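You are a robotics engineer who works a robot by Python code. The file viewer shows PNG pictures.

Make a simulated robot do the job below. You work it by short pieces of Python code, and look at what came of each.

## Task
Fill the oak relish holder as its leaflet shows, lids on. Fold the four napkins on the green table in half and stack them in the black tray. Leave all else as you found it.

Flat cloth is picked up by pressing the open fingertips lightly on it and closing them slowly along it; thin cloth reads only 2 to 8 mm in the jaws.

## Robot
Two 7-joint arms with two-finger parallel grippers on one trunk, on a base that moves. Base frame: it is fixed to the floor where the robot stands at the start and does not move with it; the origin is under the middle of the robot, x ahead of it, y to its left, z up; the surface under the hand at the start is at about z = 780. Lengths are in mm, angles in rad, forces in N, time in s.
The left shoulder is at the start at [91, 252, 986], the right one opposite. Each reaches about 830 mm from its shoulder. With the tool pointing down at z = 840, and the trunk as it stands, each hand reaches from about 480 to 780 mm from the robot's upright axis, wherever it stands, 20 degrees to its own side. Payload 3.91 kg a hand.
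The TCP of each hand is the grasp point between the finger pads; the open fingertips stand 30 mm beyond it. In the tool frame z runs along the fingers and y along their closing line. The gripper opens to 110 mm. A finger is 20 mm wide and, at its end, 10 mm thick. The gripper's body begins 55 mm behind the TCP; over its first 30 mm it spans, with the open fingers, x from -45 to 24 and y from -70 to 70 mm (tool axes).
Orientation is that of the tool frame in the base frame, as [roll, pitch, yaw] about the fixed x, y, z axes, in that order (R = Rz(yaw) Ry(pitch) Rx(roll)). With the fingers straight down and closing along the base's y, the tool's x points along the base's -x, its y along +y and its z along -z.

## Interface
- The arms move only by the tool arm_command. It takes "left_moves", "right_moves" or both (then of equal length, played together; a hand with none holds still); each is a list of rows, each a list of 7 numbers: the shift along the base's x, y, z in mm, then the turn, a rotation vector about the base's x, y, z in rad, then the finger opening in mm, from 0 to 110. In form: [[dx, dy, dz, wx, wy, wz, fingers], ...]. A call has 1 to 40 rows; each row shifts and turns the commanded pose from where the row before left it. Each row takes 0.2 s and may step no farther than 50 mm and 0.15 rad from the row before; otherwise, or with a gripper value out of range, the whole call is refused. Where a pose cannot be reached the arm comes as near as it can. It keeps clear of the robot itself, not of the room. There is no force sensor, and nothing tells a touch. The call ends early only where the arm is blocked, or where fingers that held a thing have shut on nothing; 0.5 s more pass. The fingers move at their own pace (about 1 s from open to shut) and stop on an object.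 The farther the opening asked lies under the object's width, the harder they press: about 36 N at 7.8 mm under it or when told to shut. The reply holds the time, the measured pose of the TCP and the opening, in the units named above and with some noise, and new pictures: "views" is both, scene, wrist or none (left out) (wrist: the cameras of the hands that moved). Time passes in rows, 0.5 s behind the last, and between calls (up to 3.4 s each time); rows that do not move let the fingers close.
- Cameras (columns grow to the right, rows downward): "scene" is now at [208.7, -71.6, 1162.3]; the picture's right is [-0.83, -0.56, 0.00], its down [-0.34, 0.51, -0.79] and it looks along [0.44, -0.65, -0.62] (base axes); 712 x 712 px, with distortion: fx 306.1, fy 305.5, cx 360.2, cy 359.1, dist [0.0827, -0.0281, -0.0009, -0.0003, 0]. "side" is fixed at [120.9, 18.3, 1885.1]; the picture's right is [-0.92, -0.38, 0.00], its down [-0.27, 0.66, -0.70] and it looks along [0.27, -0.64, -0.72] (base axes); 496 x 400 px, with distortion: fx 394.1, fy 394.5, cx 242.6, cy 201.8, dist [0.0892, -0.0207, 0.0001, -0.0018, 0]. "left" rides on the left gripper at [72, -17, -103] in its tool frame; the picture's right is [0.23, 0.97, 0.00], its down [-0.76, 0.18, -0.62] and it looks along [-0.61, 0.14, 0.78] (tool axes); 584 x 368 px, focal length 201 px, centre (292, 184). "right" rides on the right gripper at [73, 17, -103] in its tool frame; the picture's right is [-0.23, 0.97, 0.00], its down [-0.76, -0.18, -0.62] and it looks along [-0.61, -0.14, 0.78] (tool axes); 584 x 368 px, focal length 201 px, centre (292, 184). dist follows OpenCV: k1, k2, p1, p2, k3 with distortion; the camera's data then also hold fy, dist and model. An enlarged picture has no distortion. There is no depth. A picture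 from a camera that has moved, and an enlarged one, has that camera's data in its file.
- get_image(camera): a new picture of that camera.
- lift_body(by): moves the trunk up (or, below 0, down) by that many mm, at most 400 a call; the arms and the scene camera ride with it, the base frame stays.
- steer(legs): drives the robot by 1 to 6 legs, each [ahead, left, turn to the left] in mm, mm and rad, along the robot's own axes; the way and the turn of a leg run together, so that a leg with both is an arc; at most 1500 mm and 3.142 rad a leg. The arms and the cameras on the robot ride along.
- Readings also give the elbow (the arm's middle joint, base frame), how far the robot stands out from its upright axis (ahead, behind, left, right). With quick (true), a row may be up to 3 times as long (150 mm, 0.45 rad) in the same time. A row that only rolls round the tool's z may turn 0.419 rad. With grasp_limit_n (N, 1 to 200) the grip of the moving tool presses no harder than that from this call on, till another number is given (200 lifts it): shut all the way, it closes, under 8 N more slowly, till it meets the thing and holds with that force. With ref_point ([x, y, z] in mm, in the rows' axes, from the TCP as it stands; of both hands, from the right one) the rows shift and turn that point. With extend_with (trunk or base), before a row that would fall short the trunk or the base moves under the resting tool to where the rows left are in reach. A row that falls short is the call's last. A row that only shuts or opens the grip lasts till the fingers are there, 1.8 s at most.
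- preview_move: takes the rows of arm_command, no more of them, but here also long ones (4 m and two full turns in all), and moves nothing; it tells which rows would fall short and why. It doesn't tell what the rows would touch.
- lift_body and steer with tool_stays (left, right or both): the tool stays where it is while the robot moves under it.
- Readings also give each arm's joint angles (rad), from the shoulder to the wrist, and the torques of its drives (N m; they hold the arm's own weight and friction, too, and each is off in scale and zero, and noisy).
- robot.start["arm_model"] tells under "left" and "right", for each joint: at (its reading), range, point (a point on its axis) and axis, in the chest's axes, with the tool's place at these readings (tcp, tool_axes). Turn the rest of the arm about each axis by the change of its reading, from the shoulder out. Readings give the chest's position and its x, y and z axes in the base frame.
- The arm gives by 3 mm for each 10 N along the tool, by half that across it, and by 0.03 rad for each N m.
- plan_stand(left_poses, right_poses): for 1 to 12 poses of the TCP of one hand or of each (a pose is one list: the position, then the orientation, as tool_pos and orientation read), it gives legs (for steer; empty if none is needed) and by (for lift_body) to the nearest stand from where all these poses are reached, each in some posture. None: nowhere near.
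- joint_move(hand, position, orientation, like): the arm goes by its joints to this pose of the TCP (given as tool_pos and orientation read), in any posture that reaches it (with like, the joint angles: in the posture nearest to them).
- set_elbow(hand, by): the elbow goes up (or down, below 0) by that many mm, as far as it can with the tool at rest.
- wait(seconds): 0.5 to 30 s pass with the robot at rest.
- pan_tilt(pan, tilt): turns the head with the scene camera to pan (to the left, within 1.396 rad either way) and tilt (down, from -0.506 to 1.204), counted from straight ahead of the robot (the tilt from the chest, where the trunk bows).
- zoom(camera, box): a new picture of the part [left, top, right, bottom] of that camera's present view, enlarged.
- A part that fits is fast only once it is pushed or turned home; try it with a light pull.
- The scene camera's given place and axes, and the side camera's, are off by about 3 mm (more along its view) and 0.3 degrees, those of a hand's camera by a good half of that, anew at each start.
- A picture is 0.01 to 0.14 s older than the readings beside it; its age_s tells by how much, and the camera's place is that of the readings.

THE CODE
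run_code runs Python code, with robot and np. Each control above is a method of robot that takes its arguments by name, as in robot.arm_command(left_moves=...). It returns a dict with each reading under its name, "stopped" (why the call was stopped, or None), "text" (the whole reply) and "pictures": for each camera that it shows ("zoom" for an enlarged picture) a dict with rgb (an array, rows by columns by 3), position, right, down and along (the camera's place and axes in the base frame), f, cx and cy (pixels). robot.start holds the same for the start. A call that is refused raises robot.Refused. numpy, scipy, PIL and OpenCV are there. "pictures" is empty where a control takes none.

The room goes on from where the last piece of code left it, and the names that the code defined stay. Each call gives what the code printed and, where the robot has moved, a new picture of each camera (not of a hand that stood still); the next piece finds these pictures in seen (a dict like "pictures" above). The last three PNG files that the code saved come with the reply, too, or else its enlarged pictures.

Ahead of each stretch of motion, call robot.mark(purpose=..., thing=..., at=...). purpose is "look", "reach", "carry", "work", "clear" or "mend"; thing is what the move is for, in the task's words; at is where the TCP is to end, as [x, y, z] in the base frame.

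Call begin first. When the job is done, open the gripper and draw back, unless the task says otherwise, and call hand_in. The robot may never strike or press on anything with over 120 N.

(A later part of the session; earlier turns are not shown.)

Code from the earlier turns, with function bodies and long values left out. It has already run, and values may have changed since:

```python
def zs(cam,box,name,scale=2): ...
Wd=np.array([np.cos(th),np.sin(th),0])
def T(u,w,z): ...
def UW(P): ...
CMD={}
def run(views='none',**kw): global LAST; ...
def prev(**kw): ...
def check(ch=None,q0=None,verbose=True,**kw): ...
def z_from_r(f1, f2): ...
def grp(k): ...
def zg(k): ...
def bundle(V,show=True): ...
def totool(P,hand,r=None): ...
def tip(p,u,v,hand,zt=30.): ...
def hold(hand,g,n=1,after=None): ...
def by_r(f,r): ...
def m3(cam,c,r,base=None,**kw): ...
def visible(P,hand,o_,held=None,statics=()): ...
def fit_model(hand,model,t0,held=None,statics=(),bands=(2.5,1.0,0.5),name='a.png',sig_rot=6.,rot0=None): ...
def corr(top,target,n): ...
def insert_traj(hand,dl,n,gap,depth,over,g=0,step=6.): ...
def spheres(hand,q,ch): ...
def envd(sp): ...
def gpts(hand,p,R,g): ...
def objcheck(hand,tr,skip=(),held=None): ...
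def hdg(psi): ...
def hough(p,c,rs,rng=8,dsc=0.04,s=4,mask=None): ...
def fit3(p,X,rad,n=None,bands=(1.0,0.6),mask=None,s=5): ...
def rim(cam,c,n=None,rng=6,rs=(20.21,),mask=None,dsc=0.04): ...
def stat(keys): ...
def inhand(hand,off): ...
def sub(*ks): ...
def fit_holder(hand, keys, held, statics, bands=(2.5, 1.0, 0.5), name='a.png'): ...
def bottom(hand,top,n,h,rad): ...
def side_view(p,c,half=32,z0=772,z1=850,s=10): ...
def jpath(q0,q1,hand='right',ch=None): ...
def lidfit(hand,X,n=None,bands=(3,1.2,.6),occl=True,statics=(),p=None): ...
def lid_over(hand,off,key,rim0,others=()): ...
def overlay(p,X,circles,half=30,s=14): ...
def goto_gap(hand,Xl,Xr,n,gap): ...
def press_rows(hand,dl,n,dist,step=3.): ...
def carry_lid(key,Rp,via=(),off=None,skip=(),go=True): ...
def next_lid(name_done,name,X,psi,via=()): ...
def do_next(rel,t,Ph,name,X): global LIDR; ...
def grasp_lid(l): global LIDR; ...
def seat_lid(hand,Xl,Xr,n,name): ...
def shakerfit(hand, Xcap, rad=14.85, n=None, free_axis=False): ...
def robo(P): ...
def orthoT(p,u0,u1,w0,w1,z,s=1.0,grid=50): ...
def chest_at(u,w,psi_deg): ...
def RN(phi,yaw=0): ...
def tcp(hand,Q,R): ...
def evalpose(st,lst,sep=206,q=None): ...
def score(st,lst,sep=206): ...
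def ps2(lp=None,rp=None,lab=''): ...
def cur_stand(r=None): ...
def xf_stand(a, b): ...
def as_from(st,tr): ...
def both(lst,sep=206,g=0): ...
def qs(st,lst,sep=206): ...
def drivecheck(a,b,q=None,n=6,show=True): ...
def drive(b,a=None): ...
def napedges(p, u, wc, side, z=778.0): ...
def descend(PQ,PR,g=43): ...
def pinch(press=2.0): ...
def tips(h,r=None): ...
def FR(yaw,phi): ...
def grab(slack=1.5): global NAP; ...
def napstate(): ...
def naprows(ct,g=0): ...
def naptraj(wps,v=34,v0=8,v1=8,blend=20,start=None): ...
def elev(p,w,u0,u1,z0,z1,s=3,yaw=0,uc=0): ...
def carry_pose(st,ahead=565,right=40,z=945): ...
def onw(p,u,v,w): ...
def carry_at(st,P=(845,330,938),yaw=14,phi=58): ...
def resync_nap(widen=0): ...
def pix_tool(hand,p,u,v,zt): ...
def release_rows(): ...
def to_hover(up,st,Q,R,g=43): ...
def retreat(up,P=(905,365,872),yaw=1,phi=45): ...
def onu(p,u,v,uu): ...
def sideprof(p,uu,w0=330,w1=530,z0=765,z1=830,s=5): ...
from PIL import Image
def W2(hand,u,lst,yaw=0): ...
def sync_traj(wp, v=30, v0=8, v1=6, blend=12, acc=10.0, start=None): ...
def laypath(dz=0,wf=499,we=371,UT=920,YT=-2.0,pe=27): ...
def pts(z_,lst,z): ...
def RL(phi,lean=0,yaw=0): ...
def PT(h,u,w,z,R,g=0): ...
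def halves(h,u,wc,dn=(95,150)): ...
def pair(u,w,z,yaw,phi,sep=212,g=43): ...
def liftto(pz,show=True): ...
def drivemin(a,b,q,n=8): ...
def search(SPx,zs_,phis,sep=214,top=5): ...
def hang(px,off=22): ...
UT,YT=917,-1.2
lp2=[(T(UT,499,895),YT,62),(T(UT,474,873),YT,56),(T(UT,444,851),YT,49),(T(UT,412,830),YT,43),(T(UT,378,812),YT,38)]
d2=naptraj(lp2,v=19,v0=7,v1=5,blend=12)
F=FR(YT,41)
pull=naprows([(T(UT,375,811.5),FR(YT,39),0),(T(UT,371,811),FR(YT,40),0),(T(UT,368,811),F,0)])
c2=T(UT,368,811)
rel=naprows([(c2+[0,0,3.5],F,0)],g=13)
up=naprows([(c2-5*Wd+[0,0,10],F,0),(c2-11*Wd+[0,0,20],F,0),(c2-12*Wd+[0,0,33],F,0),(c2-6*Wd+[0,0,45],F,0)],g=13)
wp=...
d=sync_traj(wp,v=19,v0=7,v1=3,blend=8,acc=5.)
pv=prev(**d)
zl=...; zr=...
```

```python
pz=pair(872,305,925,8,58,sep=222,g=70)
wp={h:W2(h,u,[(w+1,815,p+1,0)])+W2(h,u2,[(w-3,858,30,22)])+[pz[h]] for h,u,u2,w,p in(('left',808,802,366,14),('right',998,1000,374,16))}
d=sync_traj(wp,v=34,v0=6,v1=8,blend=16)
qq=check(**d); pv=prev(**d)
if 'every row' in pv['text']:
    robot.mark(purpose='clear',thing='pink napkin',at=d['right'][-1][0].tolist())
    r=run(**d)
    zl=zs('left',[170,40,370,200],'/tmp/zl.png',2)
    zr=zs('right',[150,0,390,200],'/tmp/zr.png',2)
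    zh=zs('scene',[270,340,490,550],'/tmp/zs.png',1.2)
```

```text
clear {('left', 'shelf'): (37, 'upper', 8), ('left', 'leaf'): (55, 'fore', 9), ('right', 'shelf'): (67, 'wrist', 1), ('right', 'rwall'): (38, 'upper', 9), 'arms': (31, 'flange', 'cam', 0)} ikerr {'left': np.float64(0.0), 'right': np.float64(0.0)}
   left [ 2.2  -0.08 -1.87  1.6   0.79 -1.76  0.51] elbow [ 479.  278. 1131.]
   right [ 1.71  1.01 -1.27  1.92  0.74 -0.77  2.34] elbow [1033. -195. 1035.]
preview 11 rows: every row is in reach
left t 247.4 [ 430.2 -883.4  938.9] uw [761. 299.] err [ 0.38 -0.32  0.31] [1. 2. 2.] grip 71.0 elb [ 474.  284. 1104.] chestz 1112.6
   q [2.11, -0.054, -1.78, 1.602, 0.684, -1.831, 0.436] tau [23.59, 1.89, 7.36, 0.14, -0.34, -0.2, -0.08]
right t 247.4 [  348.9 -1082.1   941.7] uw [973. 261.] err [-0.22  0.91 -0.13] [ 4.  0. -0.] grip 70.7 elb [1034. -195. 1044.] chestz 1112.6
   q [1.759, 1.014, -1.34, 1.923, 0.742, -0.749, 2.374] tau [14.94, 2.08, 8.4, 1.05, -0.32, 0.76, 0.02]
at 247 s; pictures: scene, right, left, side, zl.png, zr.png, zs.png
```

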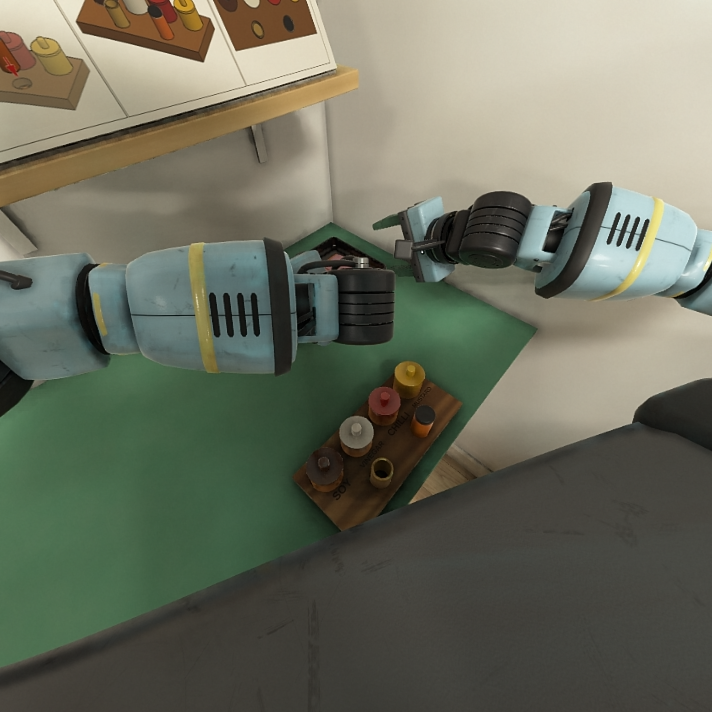

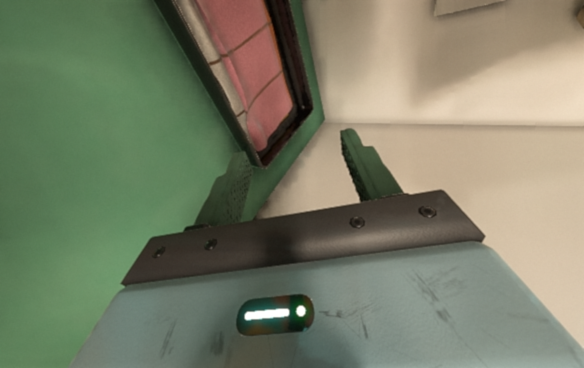

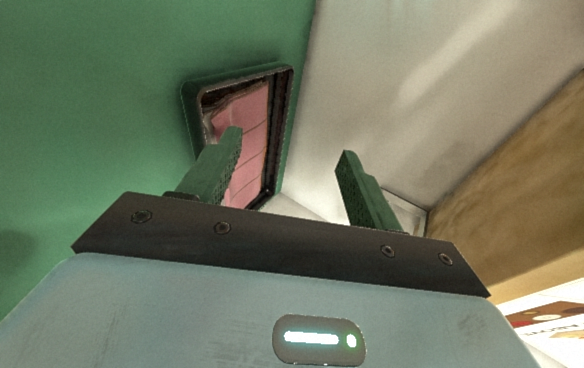

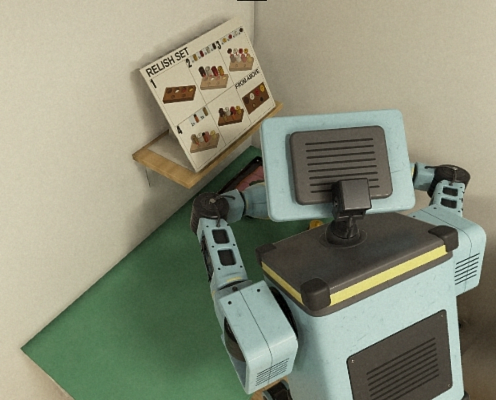

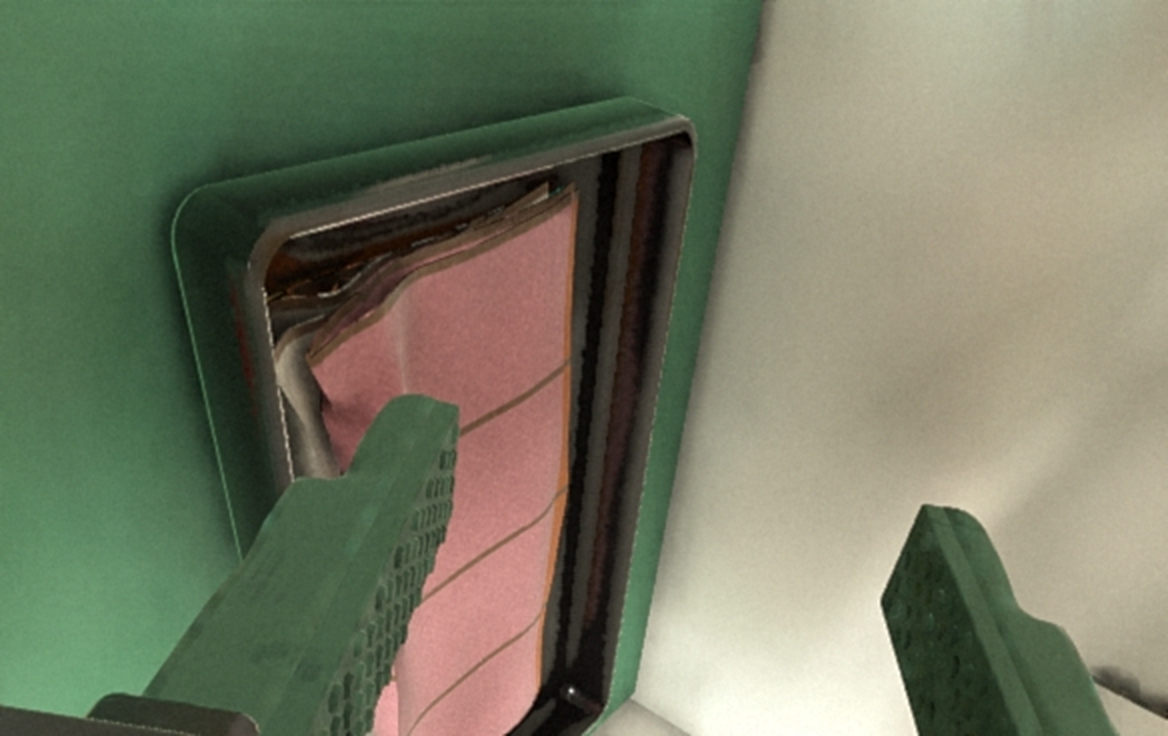

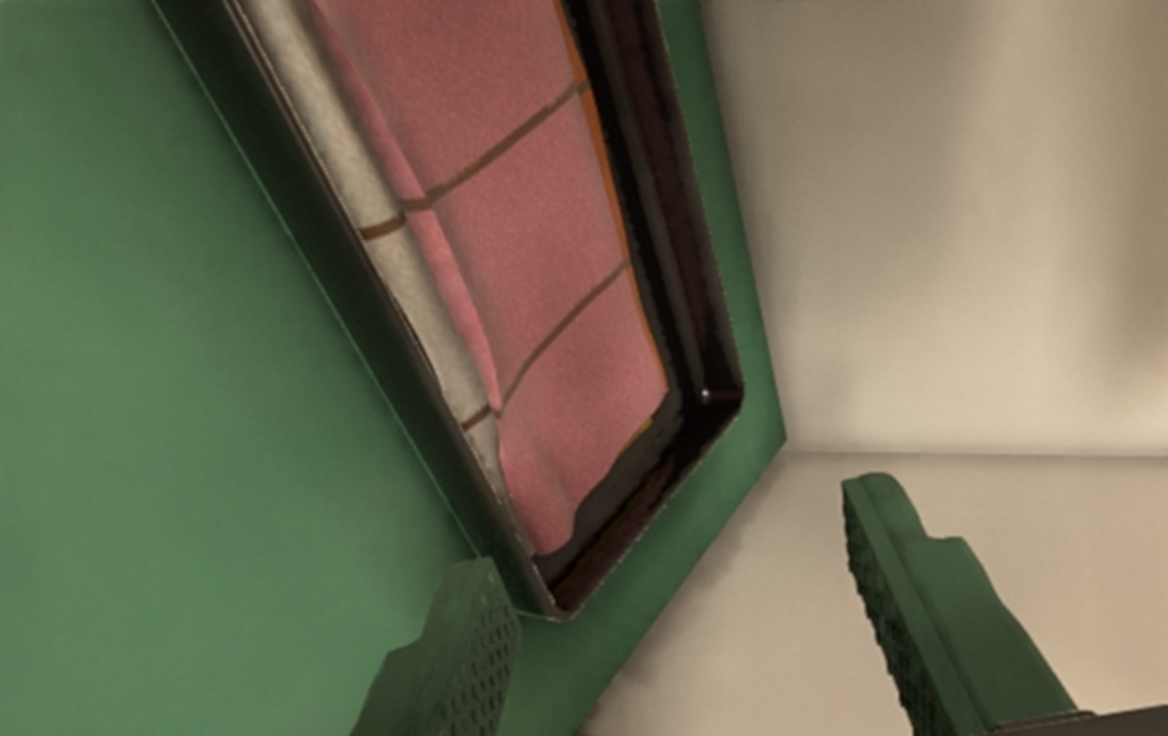

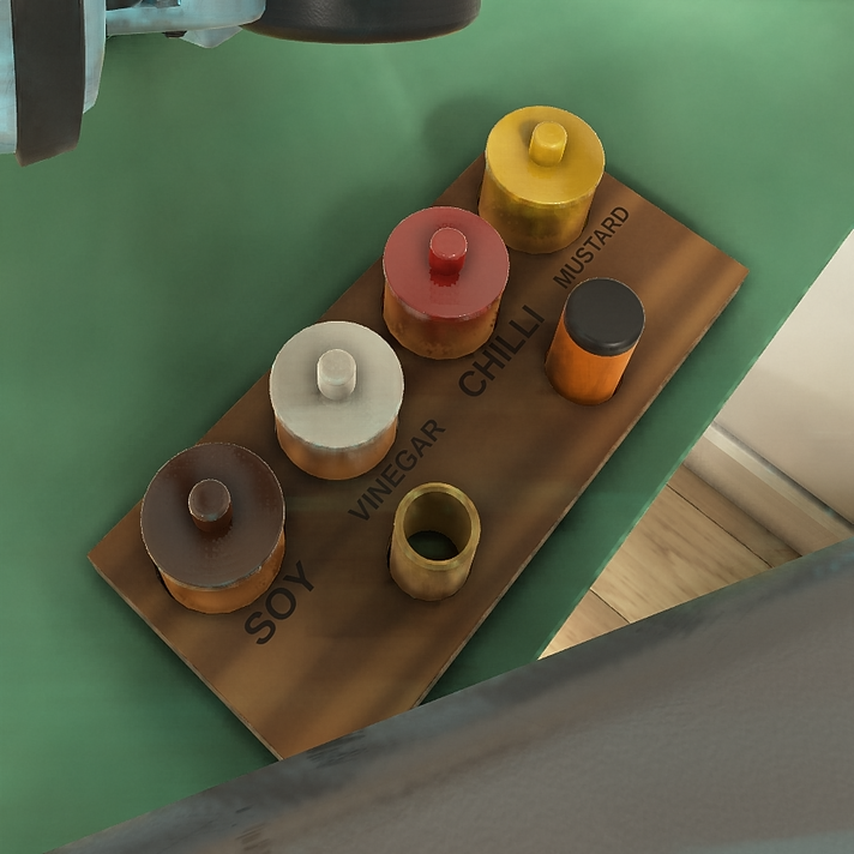

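```python
z=zs('side',[130,10,300,180],'/tmp/leaf.png',2.4)
z=zs('scene',[60,0,330,110],'/tmp/leaf2.png',1.6)
Image.fromarray(np.hstack([orthoT(zl,740,930,310,540,806,2.6),orthoT(zr,910,1100,310,540,806,2.6)])).save('/tmp/o.png')
for uu in (788,791): print('pink fold, left end',np.round(onu(zl,310/2,362/2,uu)))
```

```text
pink fold, left end [788. 339. 816.]
pink fold, left end [791. 342. 811.]
at 247 s; pictures: leaf.png, leaf2.png, o.png
```

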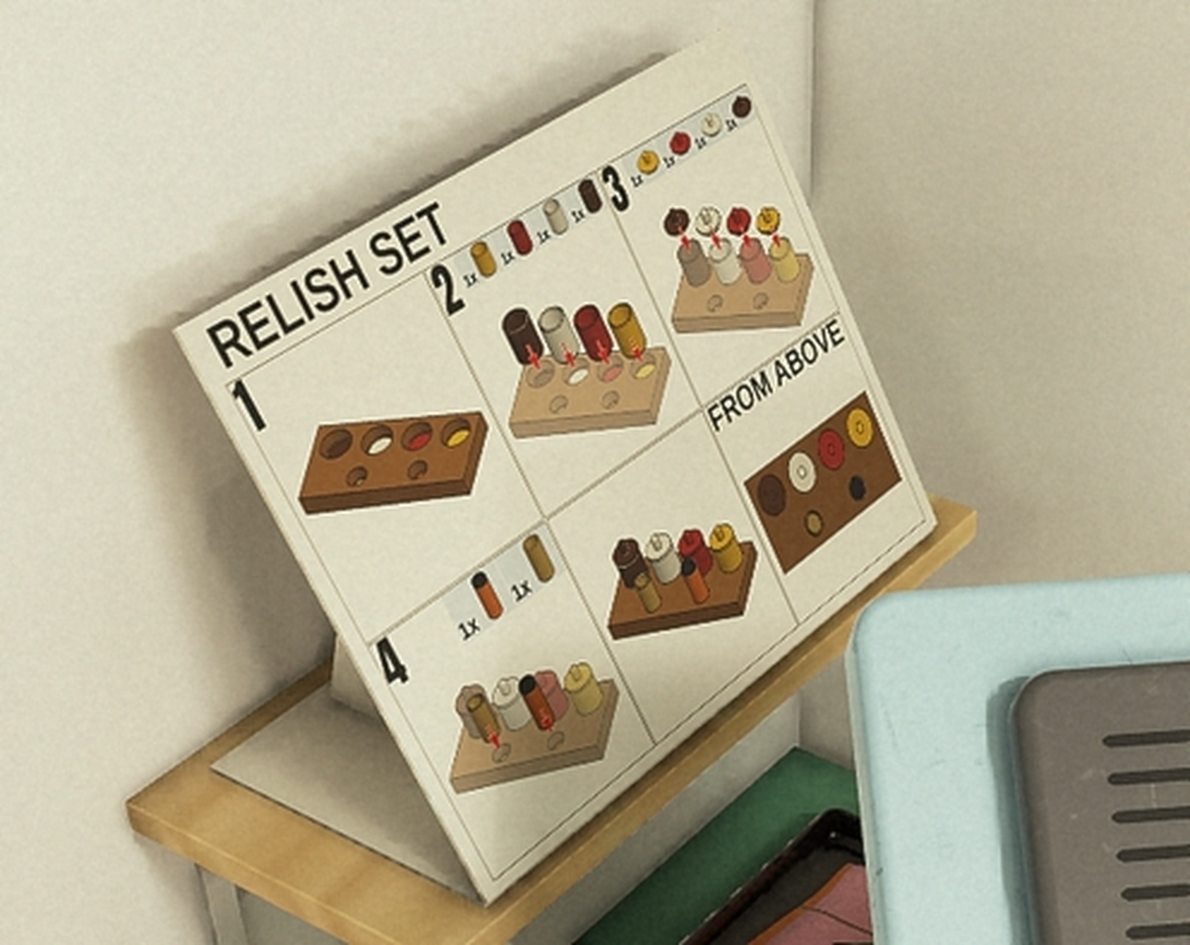

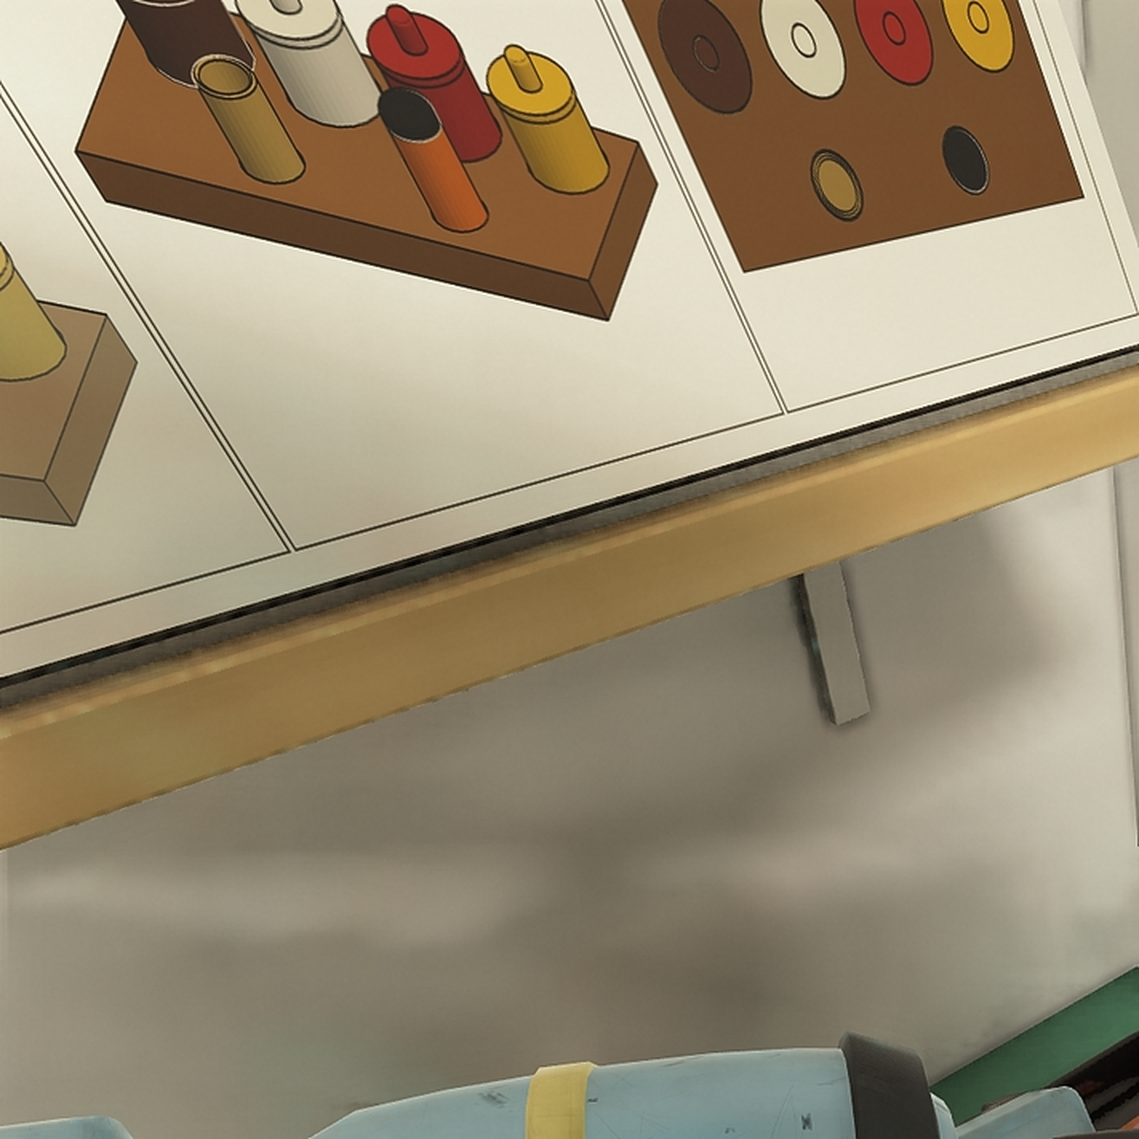

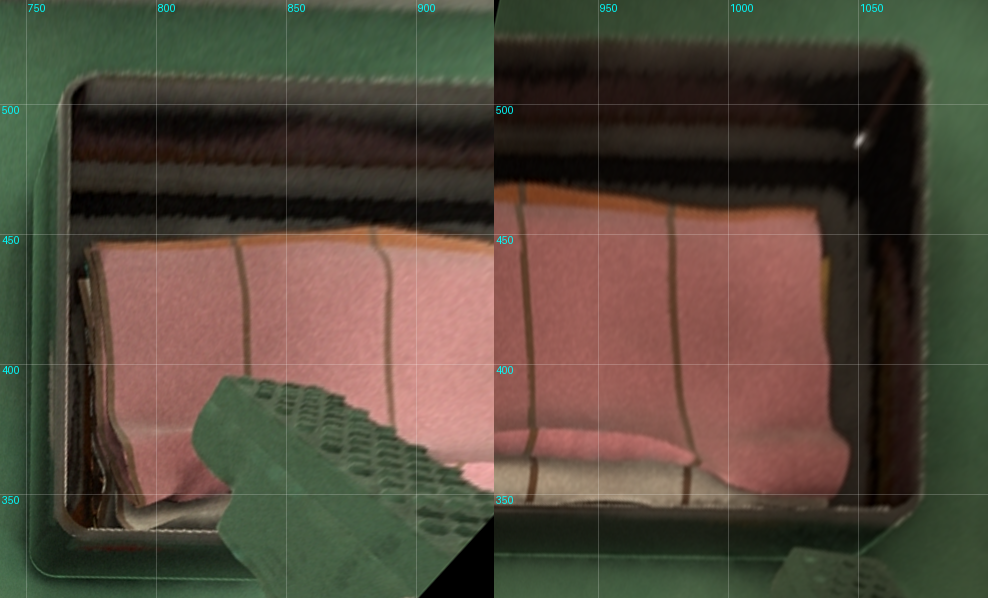

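Request:
hand_in()

```text
Handed in.
```

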